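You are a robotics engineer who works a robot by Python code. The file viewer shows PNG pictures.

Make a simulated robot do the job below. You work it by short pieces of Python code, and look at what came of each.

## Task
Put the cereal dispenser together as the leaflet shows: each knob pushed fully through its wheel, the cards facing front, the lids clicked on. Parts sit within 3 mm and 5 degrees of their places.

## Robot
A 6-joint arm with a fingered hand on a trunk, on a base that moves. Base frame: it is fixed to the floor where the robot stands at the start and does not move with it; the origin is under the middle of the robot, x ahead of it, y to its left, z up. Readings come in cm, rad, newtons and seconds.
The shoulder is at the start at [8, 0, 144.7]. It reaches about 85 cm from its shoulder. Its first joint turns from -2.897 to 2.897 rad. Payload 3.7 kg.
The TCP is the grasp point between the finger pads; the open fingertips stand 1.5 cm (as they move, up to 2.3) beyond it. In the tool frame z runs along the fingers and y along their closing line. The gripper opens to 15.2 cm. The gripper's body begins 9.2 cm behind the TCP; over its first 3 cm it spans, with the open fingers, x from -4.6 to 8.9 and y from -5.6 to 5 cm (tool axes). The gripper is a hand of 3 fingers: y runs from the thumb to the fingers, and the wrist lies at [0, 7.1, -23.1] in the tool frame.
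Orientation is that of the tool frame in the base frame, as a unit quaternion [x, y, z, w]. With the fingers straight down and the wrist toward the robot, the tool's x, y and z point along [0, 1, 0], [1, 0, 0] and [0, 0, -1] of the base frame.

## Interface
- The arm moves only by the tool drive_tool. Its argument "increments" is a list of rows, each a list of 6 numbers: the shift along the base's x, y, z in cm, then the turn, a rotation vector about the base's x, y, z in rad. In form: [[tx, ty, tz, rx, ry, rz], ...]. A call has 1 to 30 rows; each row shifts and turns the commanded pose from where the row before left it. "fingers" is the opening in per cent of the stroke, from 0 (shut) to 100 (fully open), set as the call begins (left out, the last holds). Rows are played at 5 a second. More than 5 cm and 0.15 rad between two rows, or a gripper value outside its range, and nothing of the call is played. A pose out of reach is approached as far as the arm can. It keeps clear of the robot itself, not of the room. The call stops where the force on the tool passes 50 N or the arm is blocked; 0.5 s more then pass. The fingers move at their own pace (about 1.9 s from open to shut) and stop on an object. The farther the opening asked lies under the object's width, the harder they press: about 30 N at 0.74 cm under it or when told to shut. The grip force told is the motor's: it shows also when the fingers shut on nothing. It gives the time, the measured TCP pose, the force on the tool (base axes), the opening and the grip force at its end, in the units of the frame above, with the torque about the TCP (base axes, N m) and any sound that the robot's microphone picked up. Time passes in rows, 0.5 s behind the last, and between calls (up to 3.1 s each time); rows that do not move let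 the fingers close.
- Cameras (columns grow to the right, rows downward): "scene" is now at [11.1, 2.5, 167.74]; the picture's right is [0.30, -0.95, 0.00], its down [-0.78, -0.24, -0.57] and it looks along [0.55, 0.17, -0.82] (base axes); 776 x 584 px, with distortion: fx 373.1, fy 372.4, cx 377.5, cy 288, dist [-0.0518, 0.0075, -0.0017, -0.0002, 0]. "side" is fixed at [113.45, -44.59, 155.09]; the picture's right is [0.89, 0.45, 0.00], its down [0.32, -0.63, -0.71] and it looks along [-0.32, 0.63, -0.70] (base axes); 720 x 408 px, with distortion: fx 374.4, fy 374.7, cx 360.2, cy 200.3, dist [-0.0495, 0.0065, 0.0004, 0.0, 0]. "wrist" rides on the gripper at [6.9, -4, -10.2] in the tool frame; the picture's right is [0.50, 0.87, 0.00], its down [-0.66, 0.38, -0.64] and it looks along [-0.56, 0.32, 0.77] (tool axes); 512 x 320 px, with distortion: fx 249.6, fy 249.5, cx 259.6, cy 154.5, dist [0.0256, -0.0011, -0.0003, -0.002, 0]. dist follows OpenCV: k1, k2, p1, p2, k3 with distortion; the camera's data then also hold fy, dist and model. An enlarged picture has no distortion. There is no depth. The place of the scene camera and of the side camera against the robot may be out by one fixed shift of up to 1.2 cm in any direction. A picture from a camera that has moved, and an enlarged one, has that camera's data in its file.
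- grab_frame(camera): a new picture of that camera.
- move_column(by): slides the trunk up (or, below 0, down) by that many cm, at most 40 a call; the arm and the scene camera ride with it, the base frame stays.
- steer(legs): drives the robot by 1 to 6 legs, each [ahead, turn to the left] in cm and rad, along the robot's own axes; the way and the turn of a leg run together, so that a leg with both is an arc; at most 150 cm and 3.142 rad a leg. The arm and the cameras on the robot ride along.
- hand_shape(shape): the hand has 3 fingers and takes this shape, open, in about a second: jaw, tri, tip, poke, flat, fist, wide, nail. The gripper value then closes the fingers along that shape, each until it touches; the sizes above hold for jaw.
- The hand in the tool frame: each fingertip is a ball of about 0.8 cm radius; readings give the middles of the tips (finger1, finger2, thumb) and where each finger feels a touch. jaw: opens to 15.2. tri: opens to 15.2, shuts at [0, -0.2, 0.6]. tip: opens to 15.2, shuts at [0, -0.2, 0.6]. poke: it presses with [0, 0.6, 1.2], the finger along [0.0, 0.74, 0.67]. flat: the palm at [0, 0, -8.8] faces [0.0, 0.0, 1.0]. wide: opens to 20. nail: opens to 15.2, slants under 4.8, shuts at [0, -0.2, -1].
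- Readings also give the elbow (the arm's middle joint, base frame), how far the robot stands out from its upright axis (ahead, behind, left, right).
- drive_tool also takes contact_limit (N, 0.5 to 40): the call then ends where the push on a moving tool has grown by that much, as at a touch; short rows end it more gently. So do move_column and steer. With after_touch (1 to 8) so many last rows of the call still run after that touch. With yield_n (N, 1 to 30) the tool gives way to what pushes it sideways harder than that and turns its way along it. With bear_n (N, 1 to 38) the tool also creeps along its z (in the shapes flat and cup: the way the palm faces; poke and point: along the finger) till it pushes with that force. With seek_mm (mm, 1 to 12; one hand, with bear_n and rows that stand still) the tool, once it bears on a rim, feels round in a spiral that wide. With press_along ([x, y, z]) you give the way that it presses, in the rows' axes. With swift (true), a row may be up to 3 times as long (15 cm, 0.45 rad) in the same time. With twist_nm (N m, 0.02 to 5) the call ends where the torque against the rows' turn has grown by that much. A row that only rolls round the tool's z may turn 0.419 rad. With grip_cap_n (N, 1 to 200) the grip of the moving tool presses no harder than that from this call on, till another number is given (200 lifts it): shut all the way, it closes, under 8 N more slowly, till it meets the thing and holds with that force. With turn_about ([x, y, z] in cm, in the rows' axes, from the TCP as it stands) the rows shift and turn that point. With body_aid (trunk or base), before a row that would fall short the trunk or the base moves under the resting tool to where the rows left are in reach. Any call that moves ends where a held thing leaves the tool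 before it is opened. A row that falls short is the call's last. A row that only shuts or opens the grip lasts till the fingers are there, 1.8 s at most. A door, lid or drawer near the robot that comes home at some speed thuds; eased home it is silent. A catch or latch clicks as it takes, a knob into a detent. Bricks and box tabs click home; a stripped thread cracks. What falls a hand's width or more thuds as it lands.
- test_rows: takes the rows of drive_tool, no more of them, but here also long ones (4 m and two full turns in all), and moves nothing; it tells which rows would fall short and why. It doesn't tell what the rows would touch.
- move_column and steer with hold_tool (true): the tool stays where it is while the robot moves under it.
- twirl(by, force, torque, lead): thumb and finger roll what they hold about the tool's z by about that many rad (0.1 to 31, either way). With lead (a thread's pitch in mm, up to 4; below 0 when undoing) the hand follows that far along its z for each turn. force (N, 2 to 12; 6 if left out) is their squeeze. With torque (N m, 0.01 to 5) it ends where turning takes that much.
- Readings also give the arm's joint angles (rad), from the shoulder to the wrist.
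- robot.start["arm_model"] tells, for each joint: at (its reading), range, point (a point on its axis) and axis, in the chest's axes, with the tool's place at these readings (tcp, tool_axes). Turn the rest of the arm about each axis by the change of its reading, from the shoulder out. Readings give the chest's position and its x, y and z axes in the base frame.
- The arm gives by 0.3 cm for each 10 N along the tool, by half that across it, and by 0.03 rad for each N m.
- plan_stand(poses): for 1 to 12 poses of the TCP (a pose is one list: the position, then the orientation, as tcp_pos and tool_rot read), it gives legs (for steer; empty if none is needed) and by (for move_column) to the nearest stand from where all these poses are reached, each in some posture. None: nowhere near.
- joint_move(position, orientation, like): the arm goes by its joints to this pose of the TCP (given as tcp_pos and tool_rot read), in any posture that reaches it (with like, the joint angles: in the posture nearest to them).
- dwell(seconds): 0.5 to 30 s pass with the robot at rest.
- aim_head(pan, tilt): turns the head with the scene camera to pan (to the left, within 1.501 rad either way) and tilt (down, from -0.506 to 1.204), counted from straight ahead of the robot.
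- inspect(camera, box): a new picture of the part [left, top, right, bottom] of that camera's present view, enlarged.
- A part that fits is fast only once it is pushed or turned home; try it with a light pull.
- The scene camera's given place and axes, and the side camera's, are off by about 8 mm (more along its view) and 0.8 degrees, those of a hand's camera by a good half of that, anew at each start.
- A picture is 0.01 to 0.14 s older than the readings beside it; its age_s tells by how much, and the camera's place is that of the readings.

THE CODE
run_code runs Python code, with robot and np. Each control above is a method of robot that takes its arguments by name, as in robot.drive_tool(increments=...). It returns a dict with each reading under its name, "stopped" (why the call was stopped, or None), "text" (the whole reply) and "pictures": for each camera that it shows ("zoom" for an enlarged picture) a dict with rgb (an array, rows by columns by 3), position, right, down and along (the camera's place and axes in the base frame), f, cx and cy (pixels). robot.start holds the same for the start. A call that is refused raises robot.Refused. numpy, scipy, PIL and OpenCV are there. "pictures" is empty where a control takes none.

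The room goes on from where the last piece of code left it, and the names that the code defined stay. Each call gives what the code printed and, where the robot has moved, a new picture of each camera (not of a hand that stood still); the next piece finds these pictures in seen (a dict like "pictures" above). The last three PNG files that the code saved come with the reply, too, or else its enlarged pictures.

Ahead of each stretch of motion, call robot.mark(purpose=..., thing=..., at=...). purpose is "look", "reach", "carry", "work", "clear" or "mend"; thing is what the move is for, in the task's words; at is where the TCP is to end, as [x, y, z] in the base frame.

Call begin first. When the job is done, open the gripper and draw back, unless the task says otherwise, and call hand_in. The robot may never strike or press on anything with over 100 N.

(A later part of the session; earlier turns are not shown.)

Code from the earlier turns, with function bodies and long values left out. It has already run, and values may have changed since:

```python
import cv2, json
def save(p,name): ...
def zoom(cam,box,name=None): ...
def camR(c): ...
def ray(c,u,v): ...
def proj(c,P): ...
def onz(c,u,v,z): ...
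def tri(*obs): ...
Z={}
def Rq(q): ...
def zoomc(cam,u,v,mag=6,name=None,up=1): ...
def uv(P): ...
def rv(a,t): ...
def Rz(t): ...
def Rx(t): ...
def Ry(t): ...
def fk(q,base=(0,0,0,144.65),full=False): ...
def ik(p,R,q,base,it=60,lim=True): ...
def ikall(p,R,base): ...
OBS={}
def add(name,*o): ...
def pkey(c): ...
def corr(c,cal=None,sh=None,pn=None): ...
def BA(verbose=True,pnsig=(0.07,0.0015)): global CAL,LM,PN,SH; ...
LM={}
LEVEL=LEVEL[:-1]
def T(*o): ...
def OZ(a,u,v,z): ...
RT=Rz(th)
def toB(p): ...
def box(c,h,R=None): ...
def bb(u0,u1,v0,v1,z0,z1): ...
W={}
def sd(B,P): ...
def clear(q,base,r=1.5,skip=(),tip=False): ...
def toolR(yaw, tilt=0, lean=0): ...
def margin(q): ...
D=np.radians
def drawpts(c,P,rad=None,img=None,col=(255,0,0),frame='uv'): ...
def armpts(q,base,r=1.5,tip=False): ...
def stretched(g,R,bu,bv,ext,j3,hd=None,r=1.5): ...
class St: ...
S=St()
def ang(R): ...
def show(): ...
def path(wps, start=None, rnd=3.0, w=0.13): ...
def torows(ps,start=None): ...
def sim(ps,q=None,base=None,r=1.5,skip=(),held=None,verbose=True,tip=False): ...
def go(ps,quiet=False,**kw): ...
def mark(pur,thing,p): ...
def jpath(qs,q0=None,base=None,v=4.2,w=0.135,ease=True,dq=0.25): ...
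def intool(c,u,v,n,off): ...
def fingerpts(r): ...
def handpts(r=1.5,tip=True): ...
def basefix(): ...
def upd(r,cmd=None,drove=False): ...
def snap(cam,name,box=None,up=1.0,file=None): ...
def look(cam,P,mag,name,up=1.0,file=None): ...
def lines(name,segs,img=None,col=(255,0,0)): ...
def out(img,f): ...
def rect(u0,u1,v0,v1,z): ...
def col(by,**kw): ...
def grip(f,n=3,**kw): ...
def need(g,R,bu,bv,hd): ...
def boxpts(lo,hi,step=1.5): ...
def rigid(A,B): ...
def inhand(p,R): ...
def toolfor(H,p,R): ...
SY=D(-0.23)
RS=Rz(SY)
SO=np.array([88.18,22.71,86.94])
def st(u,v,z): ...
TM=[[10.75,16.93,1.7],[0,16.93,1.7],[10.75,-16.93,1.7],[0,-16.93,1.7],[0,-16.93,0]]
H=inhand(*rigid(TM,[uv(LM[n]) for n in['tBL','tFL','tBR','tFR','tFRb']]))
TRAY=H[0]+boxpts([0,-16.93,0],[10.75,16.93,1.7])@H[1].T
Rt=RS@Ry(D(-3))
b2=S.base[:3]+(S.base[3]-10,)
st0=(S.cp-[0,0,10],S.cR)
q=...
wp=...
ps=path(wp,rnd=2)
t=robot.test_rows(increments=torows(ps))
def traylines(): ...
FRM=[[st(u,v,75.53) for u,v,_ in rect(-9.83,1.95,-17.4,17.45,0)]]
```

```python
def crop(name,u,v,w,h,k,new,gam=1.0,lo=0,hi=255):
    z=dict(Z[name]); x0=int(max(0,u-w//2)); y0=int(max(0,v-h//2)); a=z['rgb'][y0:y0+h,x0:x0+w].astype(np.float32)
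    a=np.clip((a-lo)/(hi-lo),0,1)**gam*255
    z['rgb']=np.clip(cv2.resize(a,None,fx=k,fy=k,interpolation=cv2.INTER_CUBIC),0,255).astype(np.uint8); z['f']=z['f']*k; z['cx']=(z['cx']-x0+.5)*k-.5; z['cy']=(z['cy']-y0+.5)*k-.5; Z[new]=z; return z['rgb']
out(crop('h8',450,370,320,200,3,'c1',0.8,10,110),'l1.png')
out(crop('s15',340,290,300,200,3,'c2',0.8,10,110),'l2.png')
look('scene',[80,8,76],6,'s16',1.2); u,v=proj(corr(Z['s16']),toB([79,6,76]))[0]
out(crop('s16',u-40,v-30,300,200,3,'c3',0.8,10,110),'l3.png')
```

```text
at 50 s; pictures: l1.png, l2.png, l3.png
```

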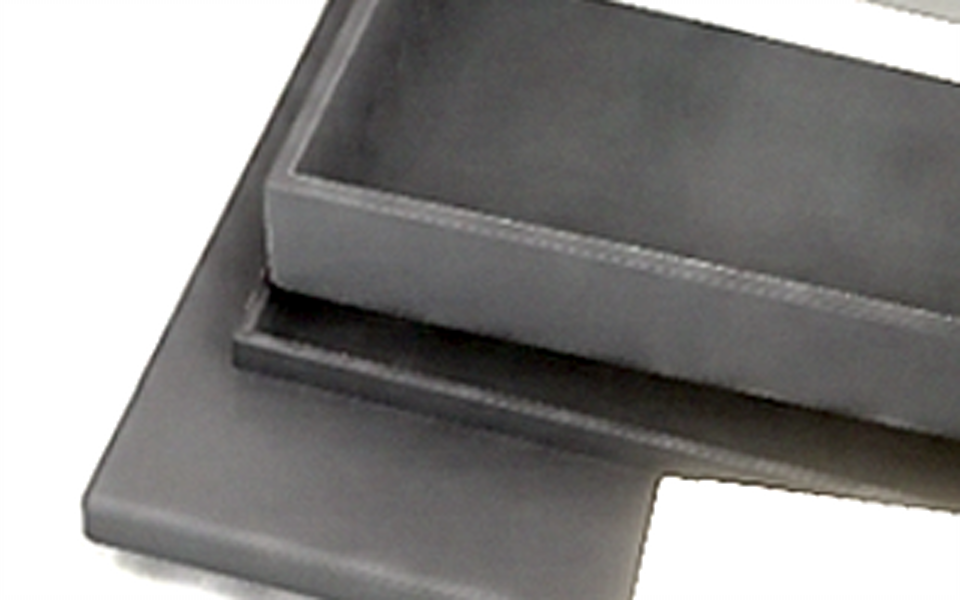

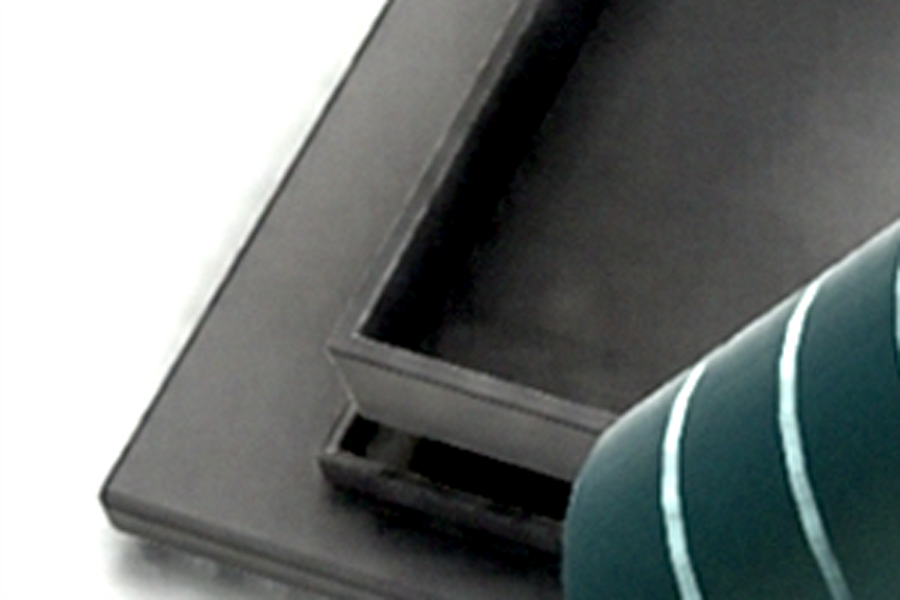

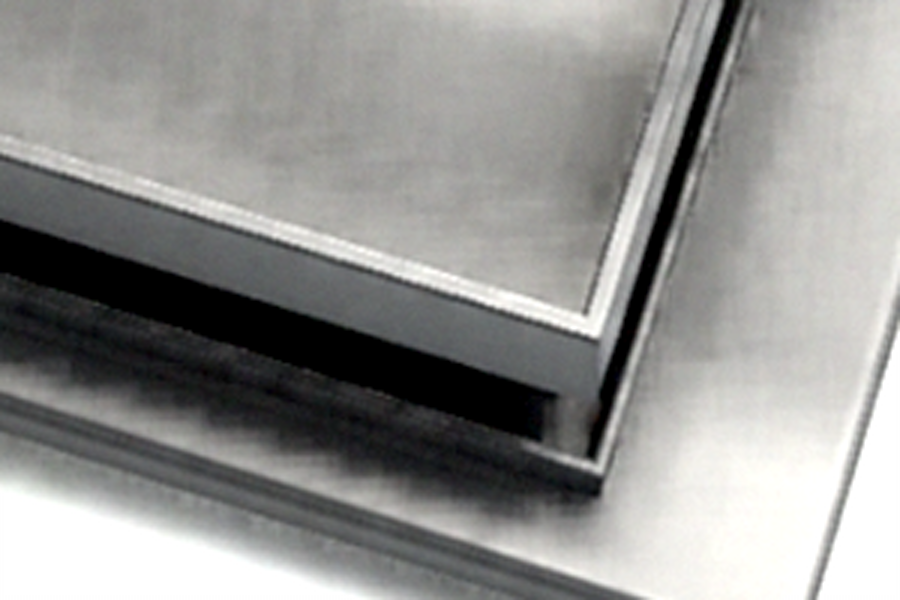

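```python
print('tray FR top',T(('c1',265,183),('c3',599,338)),'bot',T(('c1',271,286),('c3',598,397)))
print('frame FR top',T(('c1',233,340),('c3',604,474)),'inner',T(('c1',252,333),('c3',590,458)))
print('frame FL',OZ('c2',319,461,75.55),OZ('c2',338,451,75.55))
for z in (78.0,78.2,78.4): print('tray FL',OZ('c2',328,349,z),OZ('c2',357,416,z-1.7))
print('pred',traylines()[1][:4])
print('tray right wall',OZ('c3',718,0,78.3),OZ('c1',950,328,78.3),'frame right',OZ('c3',753,0,75.55))
```

```text
tray FR top (array([78.62,  5.71, 78.35]), [0.04, 0.04]) bot (array([78.69,  5.63, 76.62]), [0.07, 0.07])
frame FR top (array([78.24,  5.38, 75.72]), [0.05, 0.05]) inner (array([78.41,  5.6 , 75.67]), [0.04, 0.04])
frame FL [78.4  40.19 75.55] [78.6  40.04 75.55]
tray FL [78.73 39.63 78.  ] [78.77 39.69 76.3 ]
tray FL [78.64 39.53 78.2 ] [78.68 39.6  76.5 ]
tray FL [78.55 39.43 78.4 ] [78.6 39.5 76.7]
pred [[78.72  5.81 78.21]
 [89.45  5.79 78.78]
 [89.51 39.65 78.69]
 [78.77 39.67 78.13]]
tray right wall [83.02  5.62 78.3 ] [87.19  6.02 78.3 ] frame right [84.53  5.43 75.55]
at 50 s; pictures: none, as the robot has not moved
```

```python
R1=Rz(D(-0.2))@S.cR
ps=path([(S.cp+[0.08,0.17,-0.6],R1,0.4),(S.cp+[0.08,0.17,-1.75],R1,0.2)],rnd=0.1)
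go(ps,contact_limit=3.5)
look('side',[80,12,76],6,'h8',1.3); out(crop('h8',450,370,320,200,3,'c1',0.8,10,110),'l1.png')
look('scene',[80,34,76],6,'s15',1.2); out(crop('s15',340,290,300,200,3,'c2',0.8,10,110),'l2.png')
look('scene',[80,8,76],6,'s16',1.2); out(crop('s16',u-40,v-30,300,200,3,'c3',0.8,10,110),'l3.png')
```

```text
stop: stopped in row 7: the force on the tool changed by as much as was asked; the commanded pose now lies on the row's line, as far along as the tool got | p [78.26 22.32 77.22] ang [179.8    6.53   1.1 ] F [-0.11 -0.69 -1.8 ] M [ 0.    0.14 -0.02] w 0.44 g 30.1 
   q [-0.65  0.27  1.26 -0.59 -0.93 -2.24] base [ 30.46  -2.37   0.03 135.78] cmd [78.26 22.32 77.22]
   fingertips: [[0.57, 0.36, 0.41], [-0.5, 0.24, 0.46], [-0.01, -0.9, 0.49]] | touch: [-, -, [0.06, -0.63, 0.51]] | joints allow a turn about the tool's z of: [1.745, -0.349] | stopped in row 7: the force on the tool changed by as much as was asked; the commanded pose now lies on the row's line, as far along as the tool got
at 52 s; pictures: scene, wrist, side, l1.png, l2.png, l3.png
```

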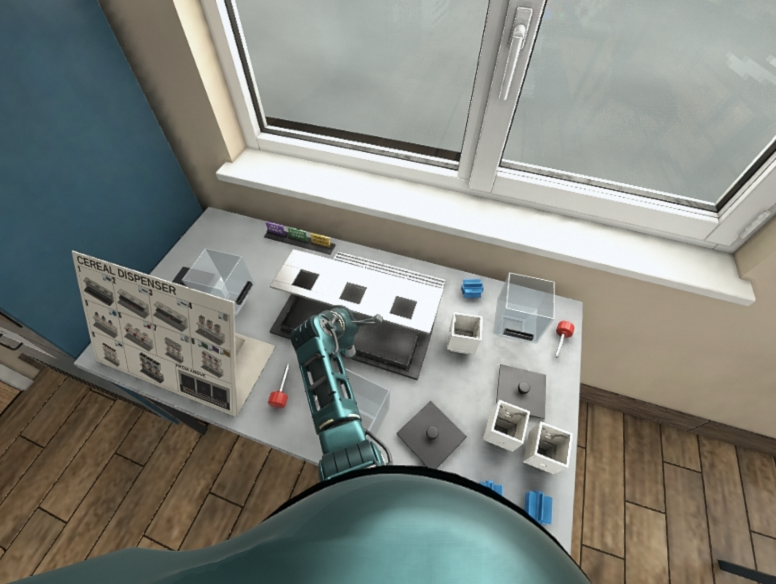

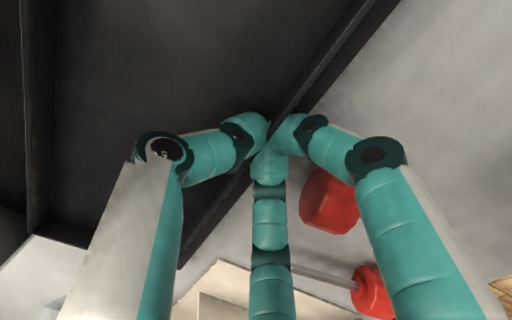

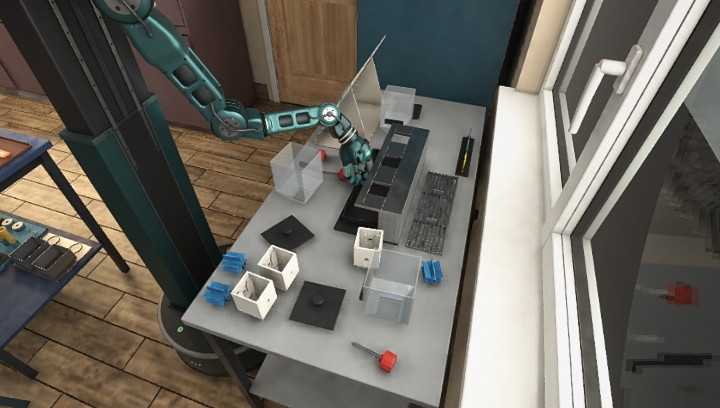

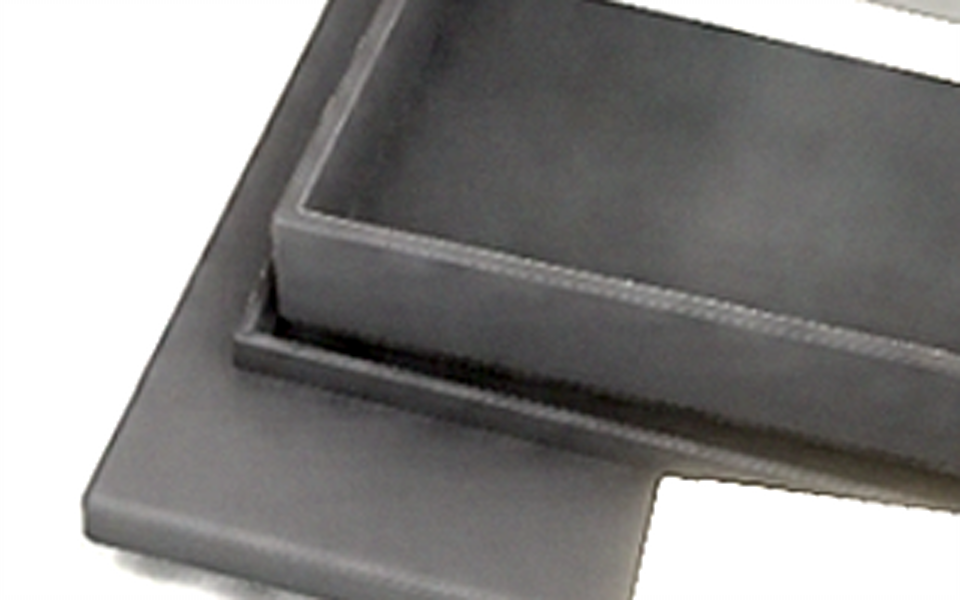

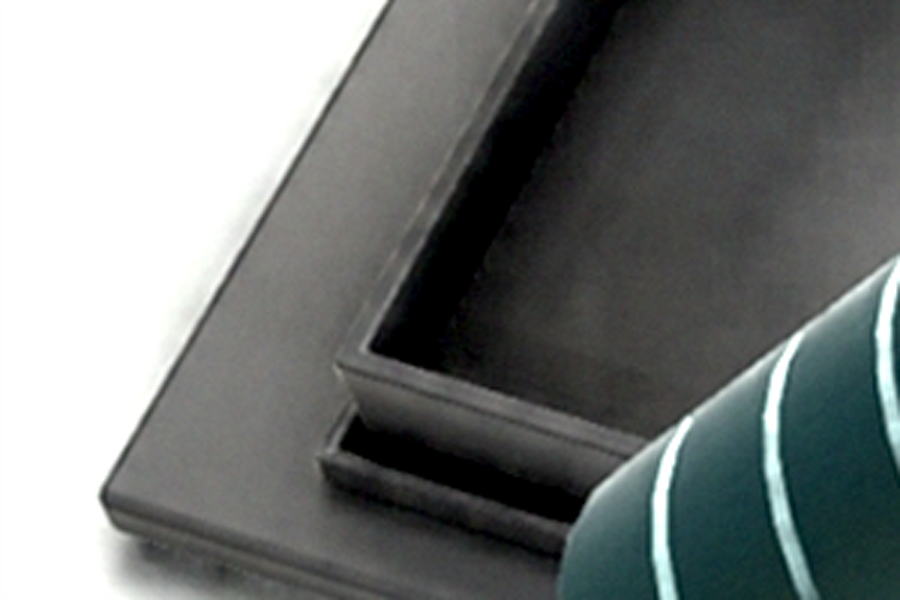

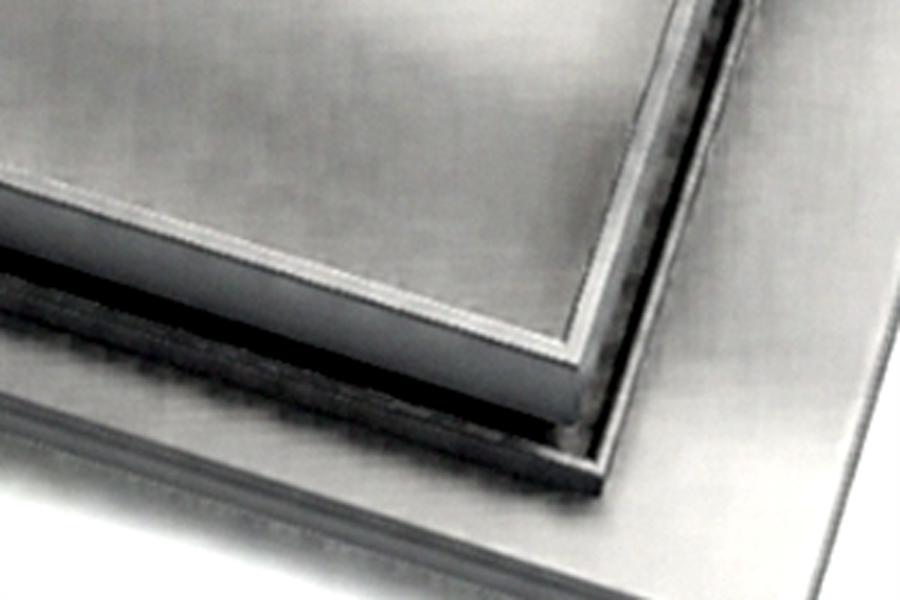

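```python
print('tray FR top',T(('c1',273,217),('c3',577,366)),'bot',T(('c1',280,316),('c3',576,422)))
for z in (77.3,77.5): print('tray FL',OZ('c2',336,362,z),OZ('c2',362,420,z-1.7))
print('tray right wall',OZ('c3',708,0,77.5),OZ('c1',950,370,77.5),'left wall',OZ('c2',533,0,77.5), 'frame left', OZ('s1',316,286,75.6))
snap('wrist','w13',None,up=1.8); out(crop('w13',460,288,920,576,1,'c4',0.6,5,160),'l1.png')
```

```text
tray FR top (array([78.6 ,  5.91, 77.51]), [0.02, 0.02]) bot (array([78.69,  5.85, 75.82]), [0.04, 0.04])
tray FL [78.9  39.79 77.3 ] [79.04 39.94 75.6 ]
tray FL [78.81 39.7  77.5 ] [78.95 39.84 75.8 ]
tray right wall [83.37  5.78 77.5 ] [87.2   6.07 77.5 ] left wall [84.15 39.81 77.5 ] frame left [90.06 40.22 75.6 ]
at 52 s; pictures: l1.png
```

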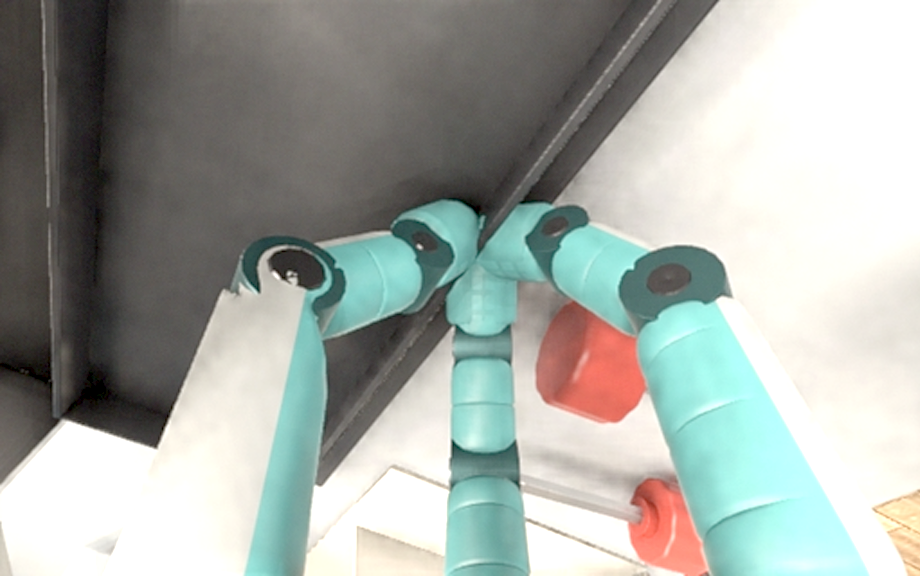

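```python
mark('clear','drip tray',[75,22,90])
r=robot.drive_tool(increments=[[0,0,0.05,0,0,0],[0]*6],fingers=15); upd(r,(S.cp+[0,0,.05],S.cR)); show()
look('side',[80,12,76],6,'h8',1.3); out(crop('h8',450,370,320,200,3,'c1',0.8,10,110),'l1.png')
look('scene',[80,34,76],6,'s15',1.2); out(crop('s15',340,290,300,200,3,'c2',0.8,10,110),'l2.png')
look('scene',[80,8,76],6,'s16',1.2); out(crop('s16',u-40,v-100,400,340,2,'c3',0.8,10,110),'l3.png')
```

```text
stop: None | p [78.24 22.32 77.18] ang [179.85   6.51   1.04] F [ 0.74 -0.42  0.2 ] M [-0.01  0.02 -0.01] w 2.37 g 0.0 
   q [-0.65  0.27  1.25 -0.59 -0.93 -2.24] base [ 30.45  -2.37   0.03 135.78] cmd [78.26 22.32 77.27]
   fingertips: [[1.81, 0.89, 0.66], [-1.76, 0.94, 0.62], [0.02, -2.01, 0.68]] | joints allow a turn about the tool's z of: [1.745, -0.349]
at 54 s; pictures: scene, wrist, side, l1.png, l2.png, l3.png
```

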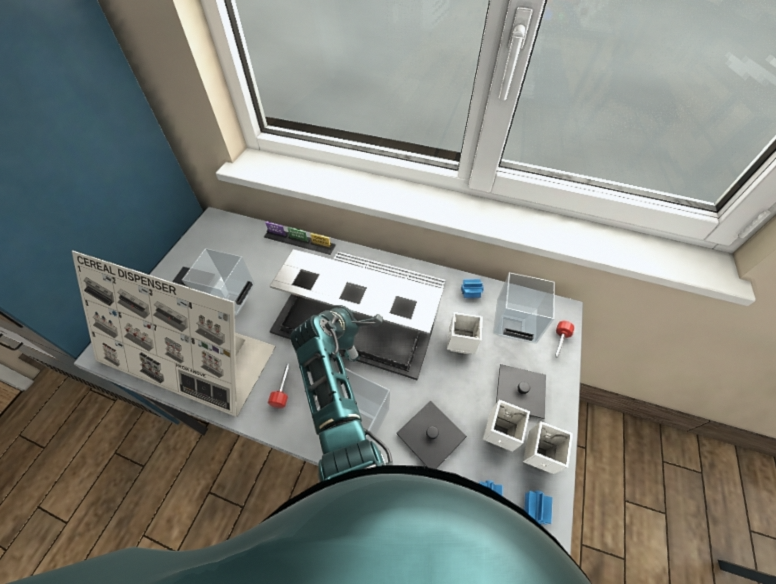

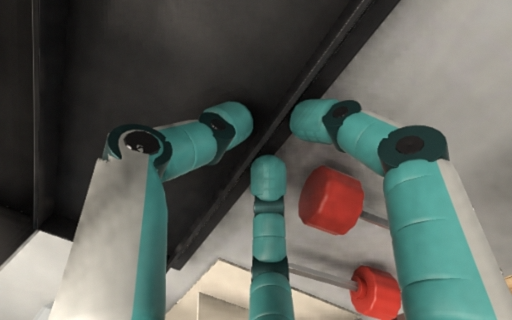

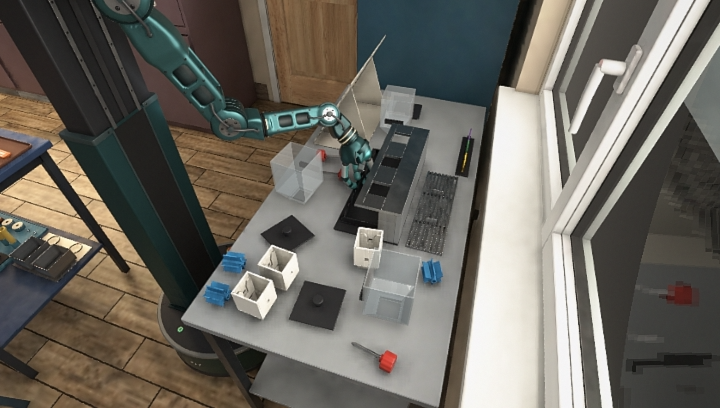

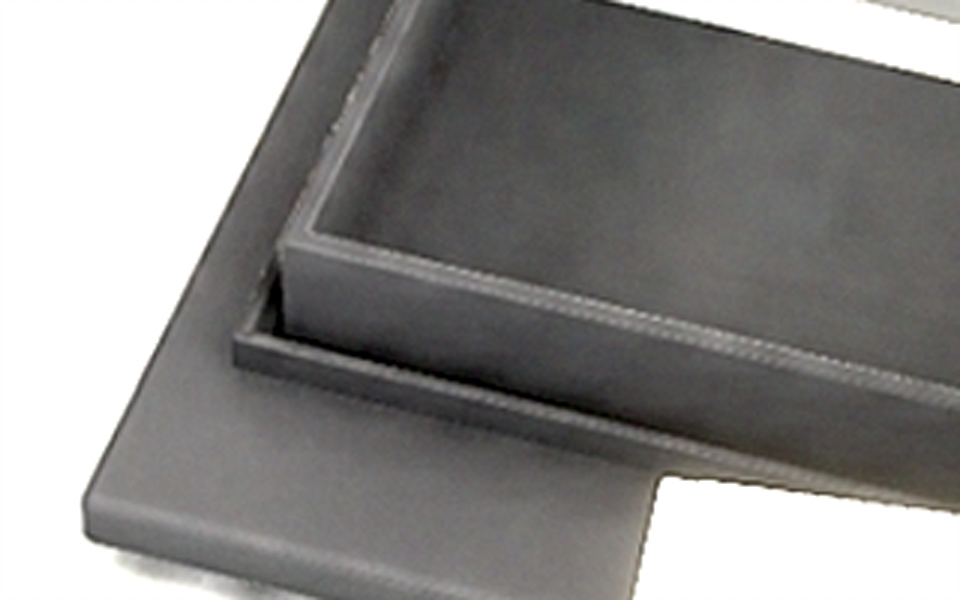

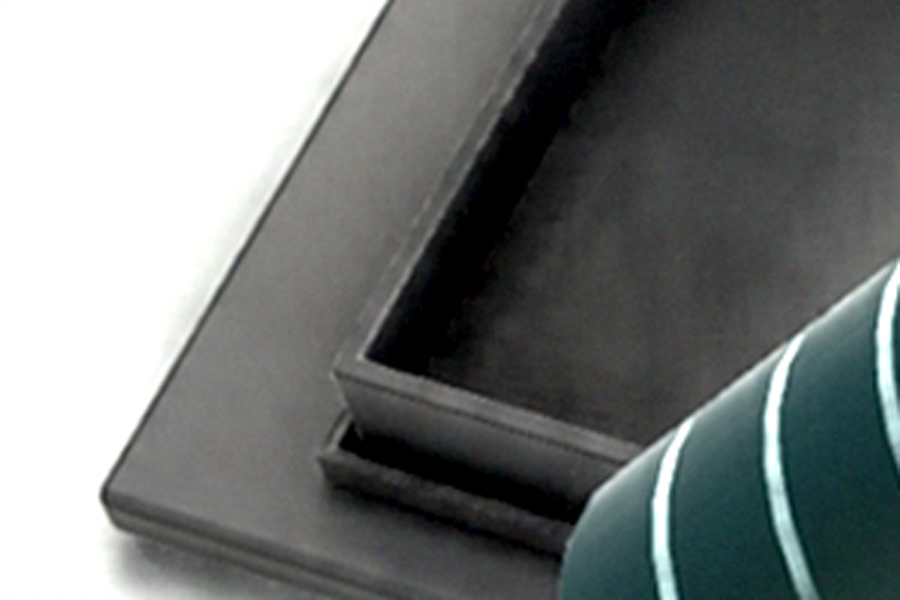

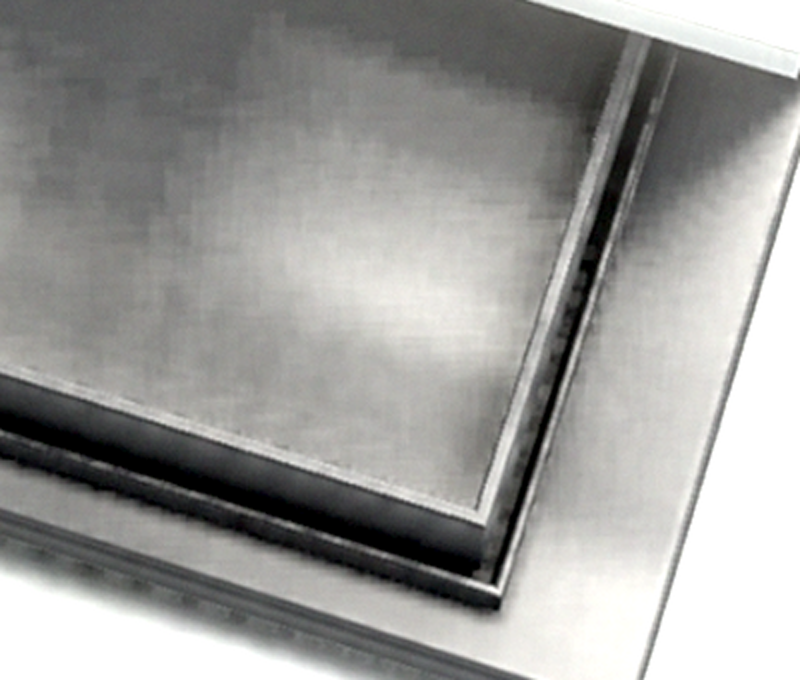

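```python
print('tray FR top',T(('c1',281,246),('c3',486,527)))
for z in (76.7,77.0,77.3): print(z,'tray FL',OZ('c2',333,371,z),'left wall',OZ('c2',535,0,z),'| right wall scene',OZ('c3',644,38,z),'side',OZ('c1',955,401,z))
snap('wrist','w13',[0,120,200,300],up=1.8); out(crop('w13',460,288,920,576,1,'c4',0.6,5,160),'l1.png')
```

```text
tray FR top (array([78.73,  5.88, 77.08]), [0.04, 0.04])
76.7 tray FL [79.05 40.05 76.7 ] left wall [84.57 40.17 76.7 ] | right wall scene [88.73  5.9  76.7 ] side [87.22  6.3  76.7 ]
77.0 tray FL [78.91 39.91 77.  ] left wall [84.41 40.02 77.  ] | right wall scene [88.56  5.88 77.  ] side [87.29  6.04 77.  ]
77.3 tray FL [78.78 39.76 77.3 ] left wall [84.26 39.88 77.3 ] | right wall scene [88.39  5.86 77.3 ] side [87.35  5.78 77.3 ]
at 54 s; pictures: l1.png
```

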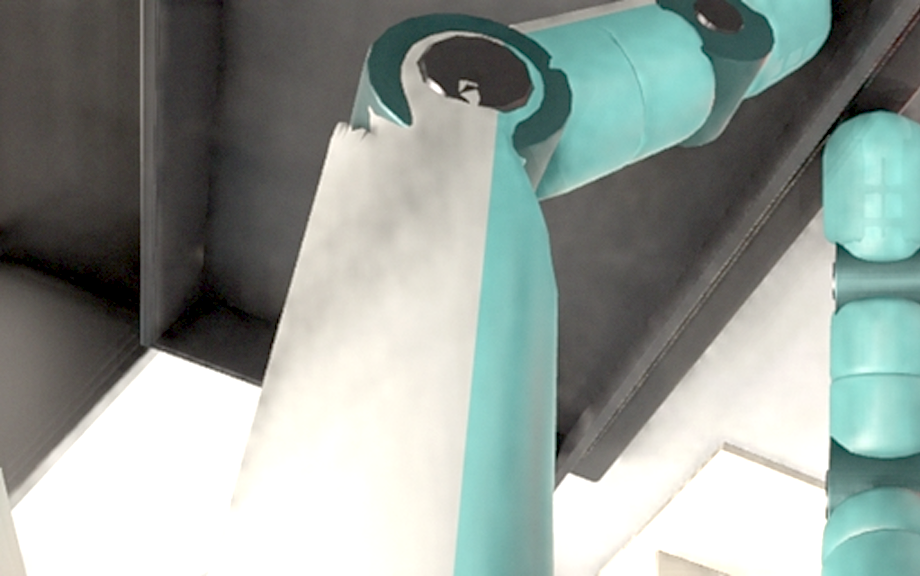

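```python
def hit(name,u,v,n,d):
    o,dd=ray(corr(Z[name]),u,v); o=RT.T@o; dd=RT.T@dd; n=np.array(n,float); return o+dd*(d-o@n)/(dd@n)
for z in (77.0,77.2,77.4): print(z,'BL',OZ('c4',142,345,z),'far wall',OZ('c4',142,5,z),'front wall outer',OZ('c4',563,484,z),OZ('c4',800,152,z))
print('baseFL',OZ('c4',597,481,75.0))
```

```text
77.0 BL [89.96 40.05 77.  ] far wall [89.9  28.14 77.  ] front wall outer [78.83 39.29 77.  ] [78.98 24.48 77.  ]
77.2 BL [89.81 39.59 77.2 ] far wall [89.75 27.91 77.2 ] front wall outer [78.88 38.84 77.2 ] [79.03 24.31 77.2 ]
77.4 BL [89.65 39.13 77.4 ] far wall [89.6  27.67 77.4 ] front wall outer [78.94 38.4  77.4 ] [79.08 24.14 77.4 ]
baseFL [77.4  42.73 75.  ]
at 54 s; pictures: none, as the robot has not moved
```

```python
look('side',[103,12,75],6,'g4',1.4,'l1.png')
look('scene',[103,19,75],6,'g5',1.3,'l2.png')
W['tray']=bb(78.8,89.8,5.85,39.85,75,77.1); W['back']=bb(90.3,96.15,2.7,42.7,74,86.2)
gg=np.array([103.3,13.4,76.55])
for o in ((150,7,0),(150,9,0),(210,7,0)):
    Rg=toolR(*D(o))
    for ext in (60.2,60.45):
        for q,b in stretched(gg,Rg,S.base[0],S.base[1],ext,.5,S.base[2],r=2): print(o,ext,round(b[3],1),q,clear(q,b,2,skip=('table',)),clear(q,b,2,skip=('table','shelf','back','plate')),[clear(q,b[:3]+(b[3]+dz,),2,skip=('table',)) for dz in(3,6)])
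```

```text
(150, 7, 0) 60.2 110.0 [-0.3   1.17  0.5  -0.61 -1.11 -2.15] (1.02, 'back') (4.38, 'binA') [(1.02, 'back'), (1.02, 'back')]
(150, 7, 0) 60.45 111.2 [-0.3   1.18  0.42 -0.63 -1.06 -2.11] (1.02, 'shelf') (5.83, 'binA') [(1.02, 'back'), (1.02, 'shelf')]
(150, 9, 0) 60.2 112.9 [-0.31  1.11  0.5  -0.65 -1.04 -2.09] (0.62, 'shelf') (5.04, 'binA') [(0.9, 'back'), (0.9, 'back')]
(150, 9, 0) 60.45 113.9 [-0.31  1.13  0.42 -0.67 -1.   -2.04] (0.62, 'shelf') (6.21, 'binA') [(0.9, 'back'), (0.9, 'back')]
(210, 7, 0) 60.2 117.3 [-0.19  1.04  0.5   0.26 -0.76  2.69] (1.02, 'shelf') (3.45, 'sill') [(1.02, 'back'), (1.02, 'shelf')]
(210, 7, 0) 60.45 118.1 [-0.19  1.06  0.42  0.28 -0.71  2.67] (1.02, 'back') (3.46, 'sill') [(1.02, 'back'), (1.02, 'back')]
at 54 s; pictures: l1.png, l2.png
```

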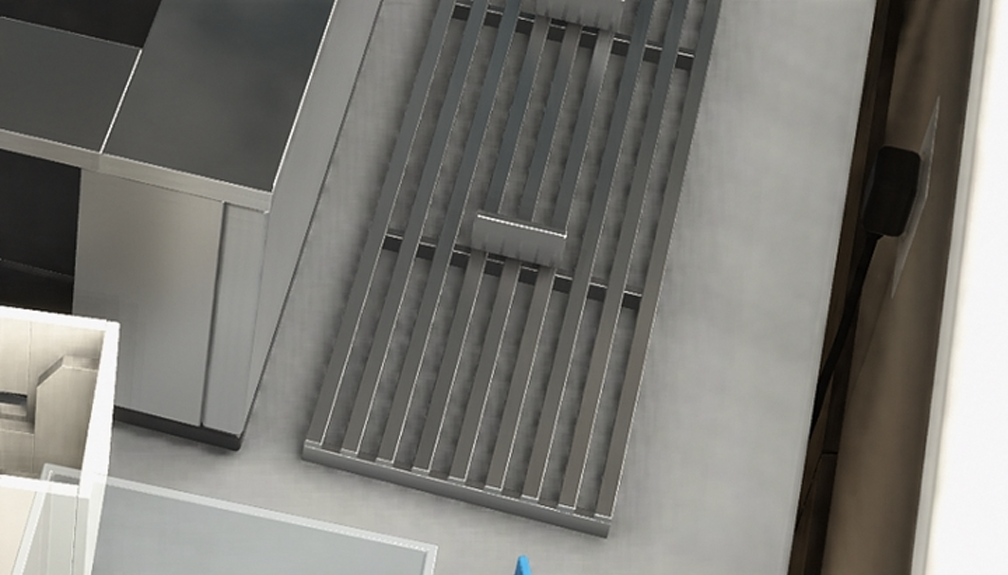

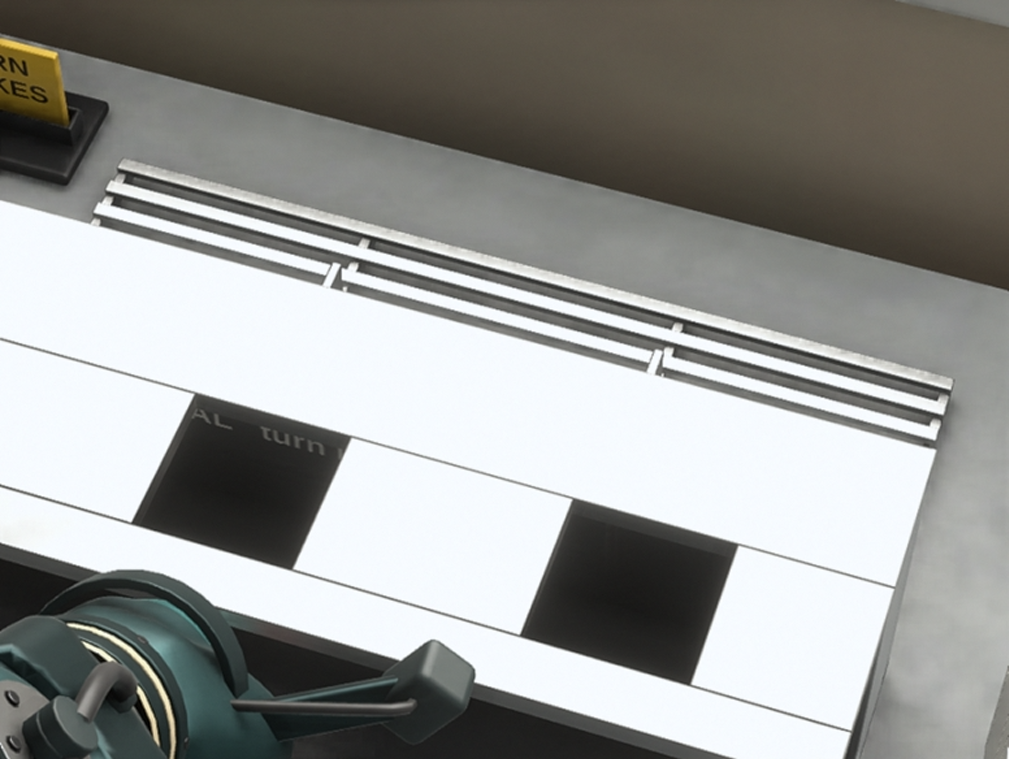

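```python
print('BR',T(('g4',611,518),('g5',953,380)),'fin',T(('g4',566,236),('g5',658,350)),'BL',T(('d3',523,335),('g5',122,159)))
for n,(u,v) in {'FR':(304,441),'BR':(611,518)}.items(): print(n,OZ('g4',u,v,75.0))
print(OZ('g4',478,214,76.65),OZ('g4',566,236,76.65), OZ('g4',607,536,74.0))
Rg=toolR(D(149.3),D(7.5)); zc=111.4; dz=S.base[3]-zc; gg=np.array([103.35,13.4,76.55])
ps=path([([78.0,22.3,79.4],S.cR,1.2),([75.3,22.3,81.5],S.cR,2),([75,22,90],toolR(D(177),D(6)),4),([84,19,97],toolR(D(165),D(7)),4),(gg+[0,0,dz],Rg,3.5)],rnd=2.5)
sim(ps,r=2,tip=True,skip=('tray','plate')); t=robot.test_rows(increments=torows(ps)); print(t['text'])
```

```text
BR (array([108.25,   3.34,  74.94]), [0.02, 0.02]) fin (array([104.87,  13.7 ,  76.57]), [0.07, 0.07]) BL (array([108.52,  36.51,  74.97]), [0.02, 0.02])
FR [98.07  3.3  75.  ]
BR [108.23   3.28  75.  ]
[101.75  13.62  76.65] [104.83  13.55  76.65] [108.26   3.31  74.  ]
rows 16 bad [] jump 0.29 margin 0.39 clear (0.76, 'shelf', 1) held  q [-0.3   1.17  0.43 -0.64 -1.06 -2.09]
every row is in reach
fingertips at the last pose, as now bent (base frame): [[98.4, 28.5, 100.1], [99.7, 31.9, 100.2], [101.9, 29.1, 100.5]]
at 54 s; pictures: scene, wrist, side
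```

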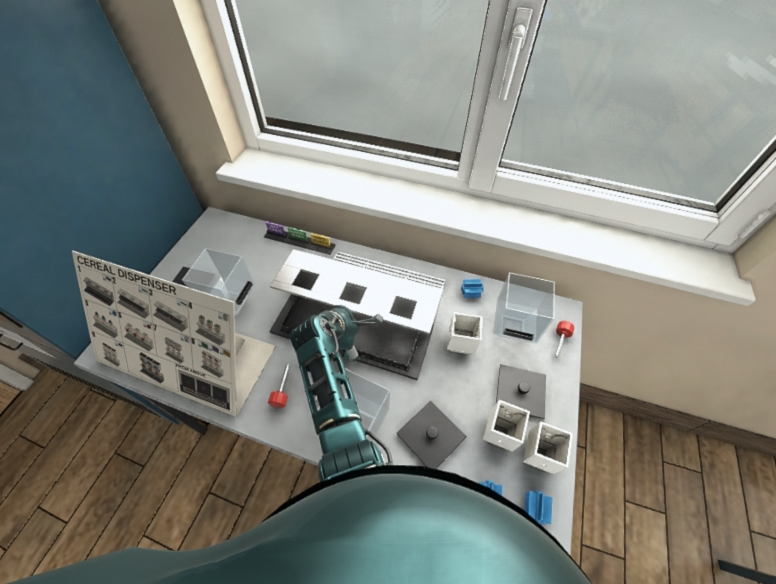

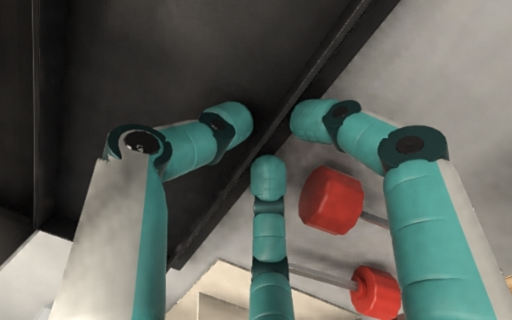

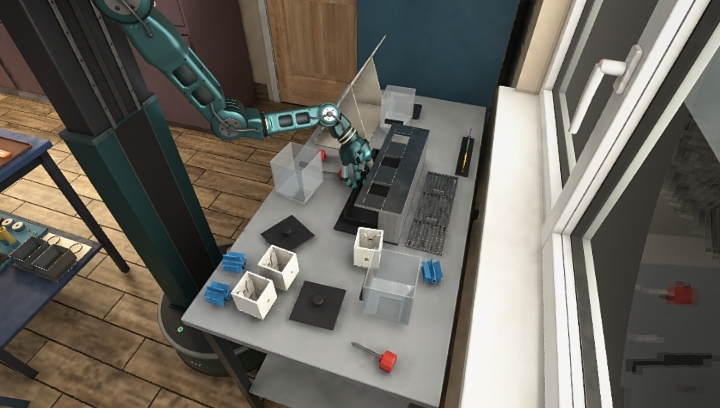

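```python
mark('reach','grate',gg)
go(ps)
snap('wrist','w14',None,up=1.8,file='l1.png')
col(-(S.p[2]-80.5))
GR=[[[98.07,3.35,74.96],[108.25,3.32,74.96],[108.52,36.5,74.96],[98.34,36.55,74.96],[98.07,3.35,74.96]],[[101.75,13.6,76.6],[104.85,13.58,76.6]]]
snap('wrist','w15',None,up=1.8); out(lines('w15',GR),'l2.png')
look('side',[100,12,84],4,'h9',1.3,'l3.png')
```

```text
stop: None | p [103.44  13.36 100.93] ang [149.48   7.36   0.18] F [ 0.35 -0.36  0.5 ] M [ 0.01 -0.02 -0.03] w 2.34 g 0.0 
   q [-0.3   1.17  0.43 -0.63 -1.06 -2.09] base [ 30.45  -2.37   0.03 135.78] cmd [103.35  13.4  100.93]
   fingertips: [[1.66, 1.01, 0.6], [-1.72, 1.01, 0.65], [0.02, -2.01, 0.68]] | joints allow a turn about the tool's z of: [0.0, -0.524]
stop: None | p [103.46  13.37  80.68] ang [149.56   7.61   0.19] F [-0.64 -0.2  -0.6 ] M [ 0.02  0.03 -0.02] w 2.34 g 0.1 
   q [-0.3   1.17  0.44 -0.63 -1.06 -2.1 ] base [ 30.46  -2.36   0.03 115.45] cmd [103.35  13.4   80.5 ]
   fingertips: [[1.66, 1.01, 0.6], [-1.72, 1.01, 0.65], [0.02, -2.01, 0.68]]
at 60 s; pictures: scene, wrist, side, l1.png, l2.png, l3.png
```

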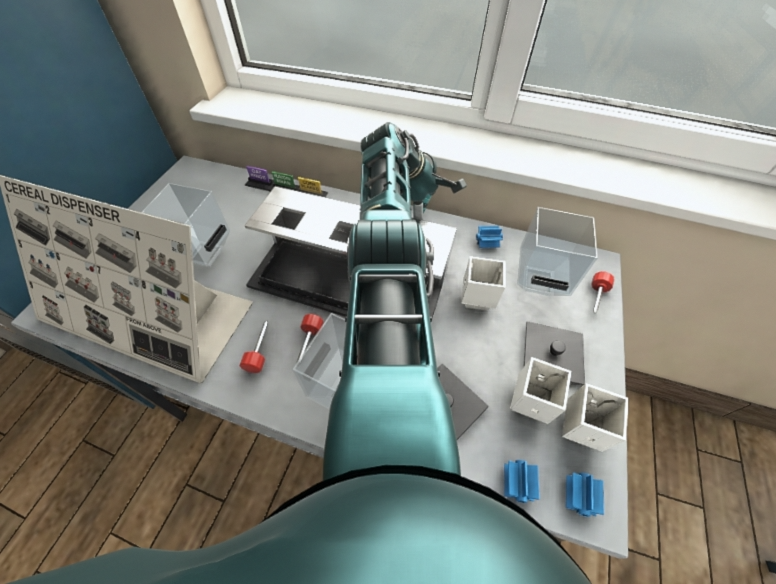

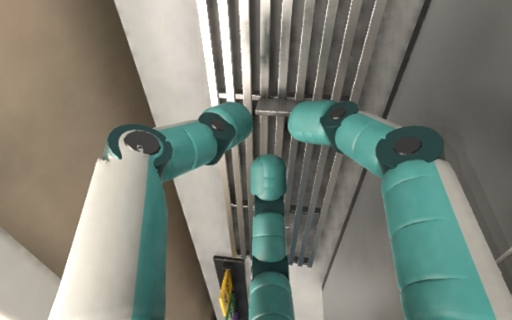

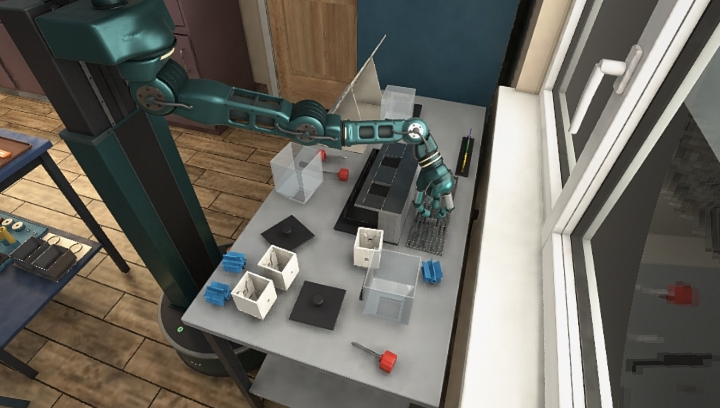

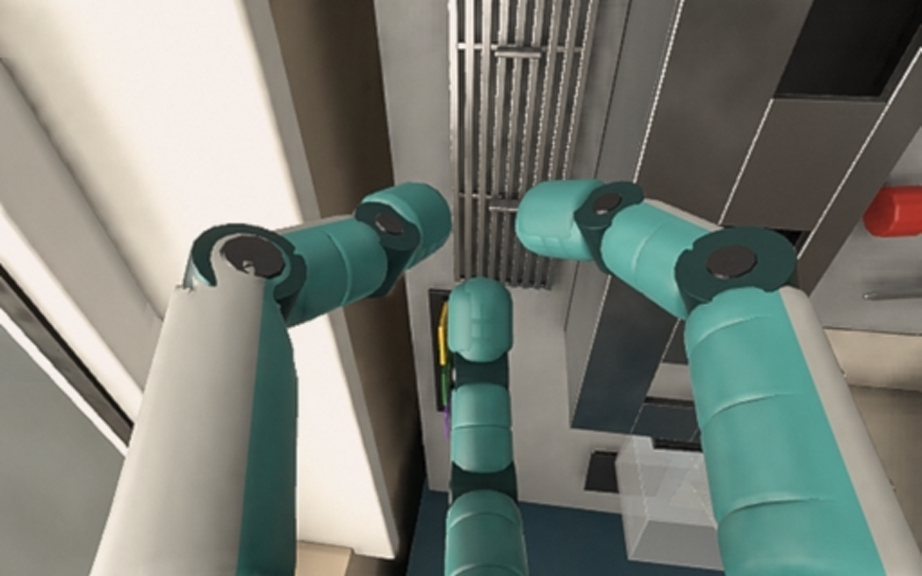

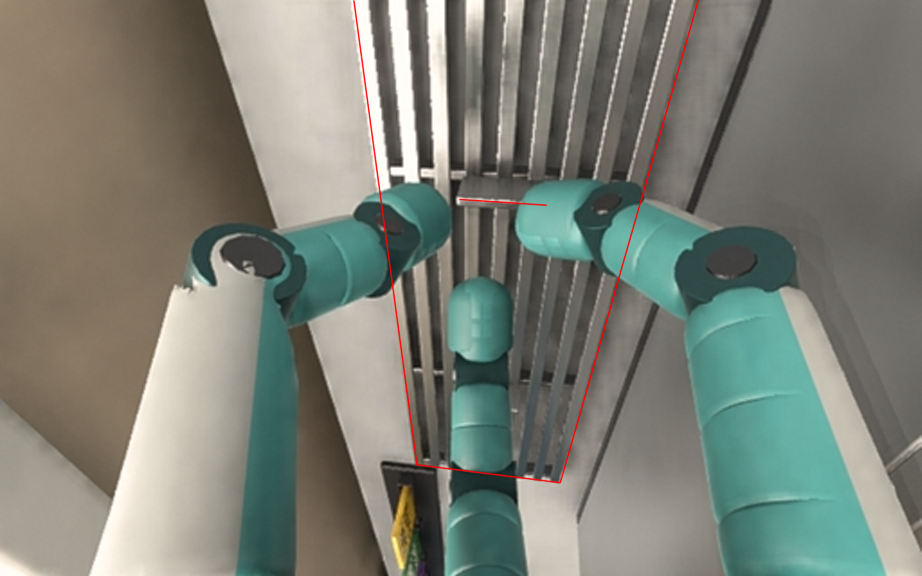

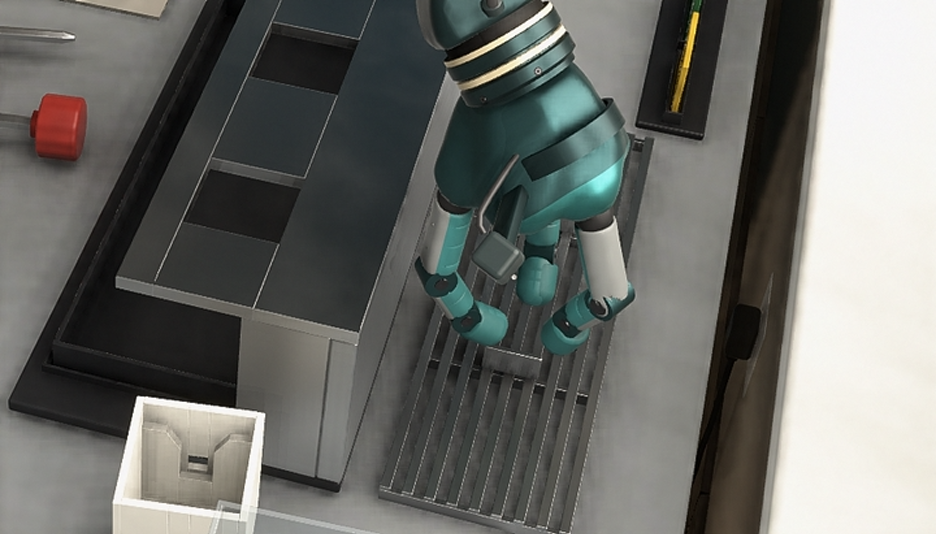

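```python
col(-3.5)
col(-0.6,contact_limit=2.0)
Z['s17']=zoomc('scene',570,440,3.5,'l1.png',1.3)
look('scene',[100,-18,80],3.5,'s18',1.3,'l2.png')
grip(0,3)
snap('wrist','w16',[130,40,420,220],up=1.8,file='l3.png')
```

```text
stop: None | p [103.37  13.37  77.09] ang [149.49   7.43   0.27] F [ 0.35 -0.97 -0.1 ] M [-0.02  0.01  0.  ] w 2.34 g 0.1 
   q [-0.3   1.17  0.44 -0.63 -1.06 -2.1 ] base [ 30.46  -2.36   0.03 111.97] cmd [103.35  13.4   77.  ]
   fingertips: [[1.66, 1.01, 0.6], [-1.72, 1.01, 0.65], [0.02, -2.01, 0.68]]
stop: the force on the tool changed by as much as was asked; the commanded pose is now the measured one | p [103.47  13.43  76.9 ] ang [149.51   7.51   0.29] F [ 0.66  0.3  -0.8 ] M [ 0.02 -0.01 -0.06] w 2.34 g 0.0 
   q [-0.3   1.17  0.43 -0.63 -1.06 -2.09] base [ 30.46  -2.36   0.03 111.71] cmd [103.47  13.43  76.9 ]
   fingertips: [[1.66, 1.01, 0.6], [-1.72, 1.01, 0.65], [0.02, -2.01, 0.68]] | stopped: the force on the tool changed by as much as was asked; the commanded pose is now the measured one
stop: None | p [103.44  13.46  76.83] ang [149.53   7.38   0.31] F [-0.23  1.05 -0.3 ] M [0.05 0.01 0.01] w 0.7 g 29.9 
   q [-0.3   1.17  0.43 -0.63 -1.06 -2.09] base [ 30.46  -2.36   0.03 111.72] cmd [103.47  13.43  76.9 ]
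   mean force: [-0.21, -0.33, -0.01] | fingertips: [[0.51, 0.39, 0.46], [-1.04, 0.63, 0.57], [0.01, -0.55, 0.27]] | touch: [[0.18, 0.31, 0.51], [-0.47, 0.32, 0.63], -] | joints allow a turn about the tool's z of: [0.0, -0.524]
at 64 s; pictures: scene, wrist, side, l1.png, l2.png, l3.png
```

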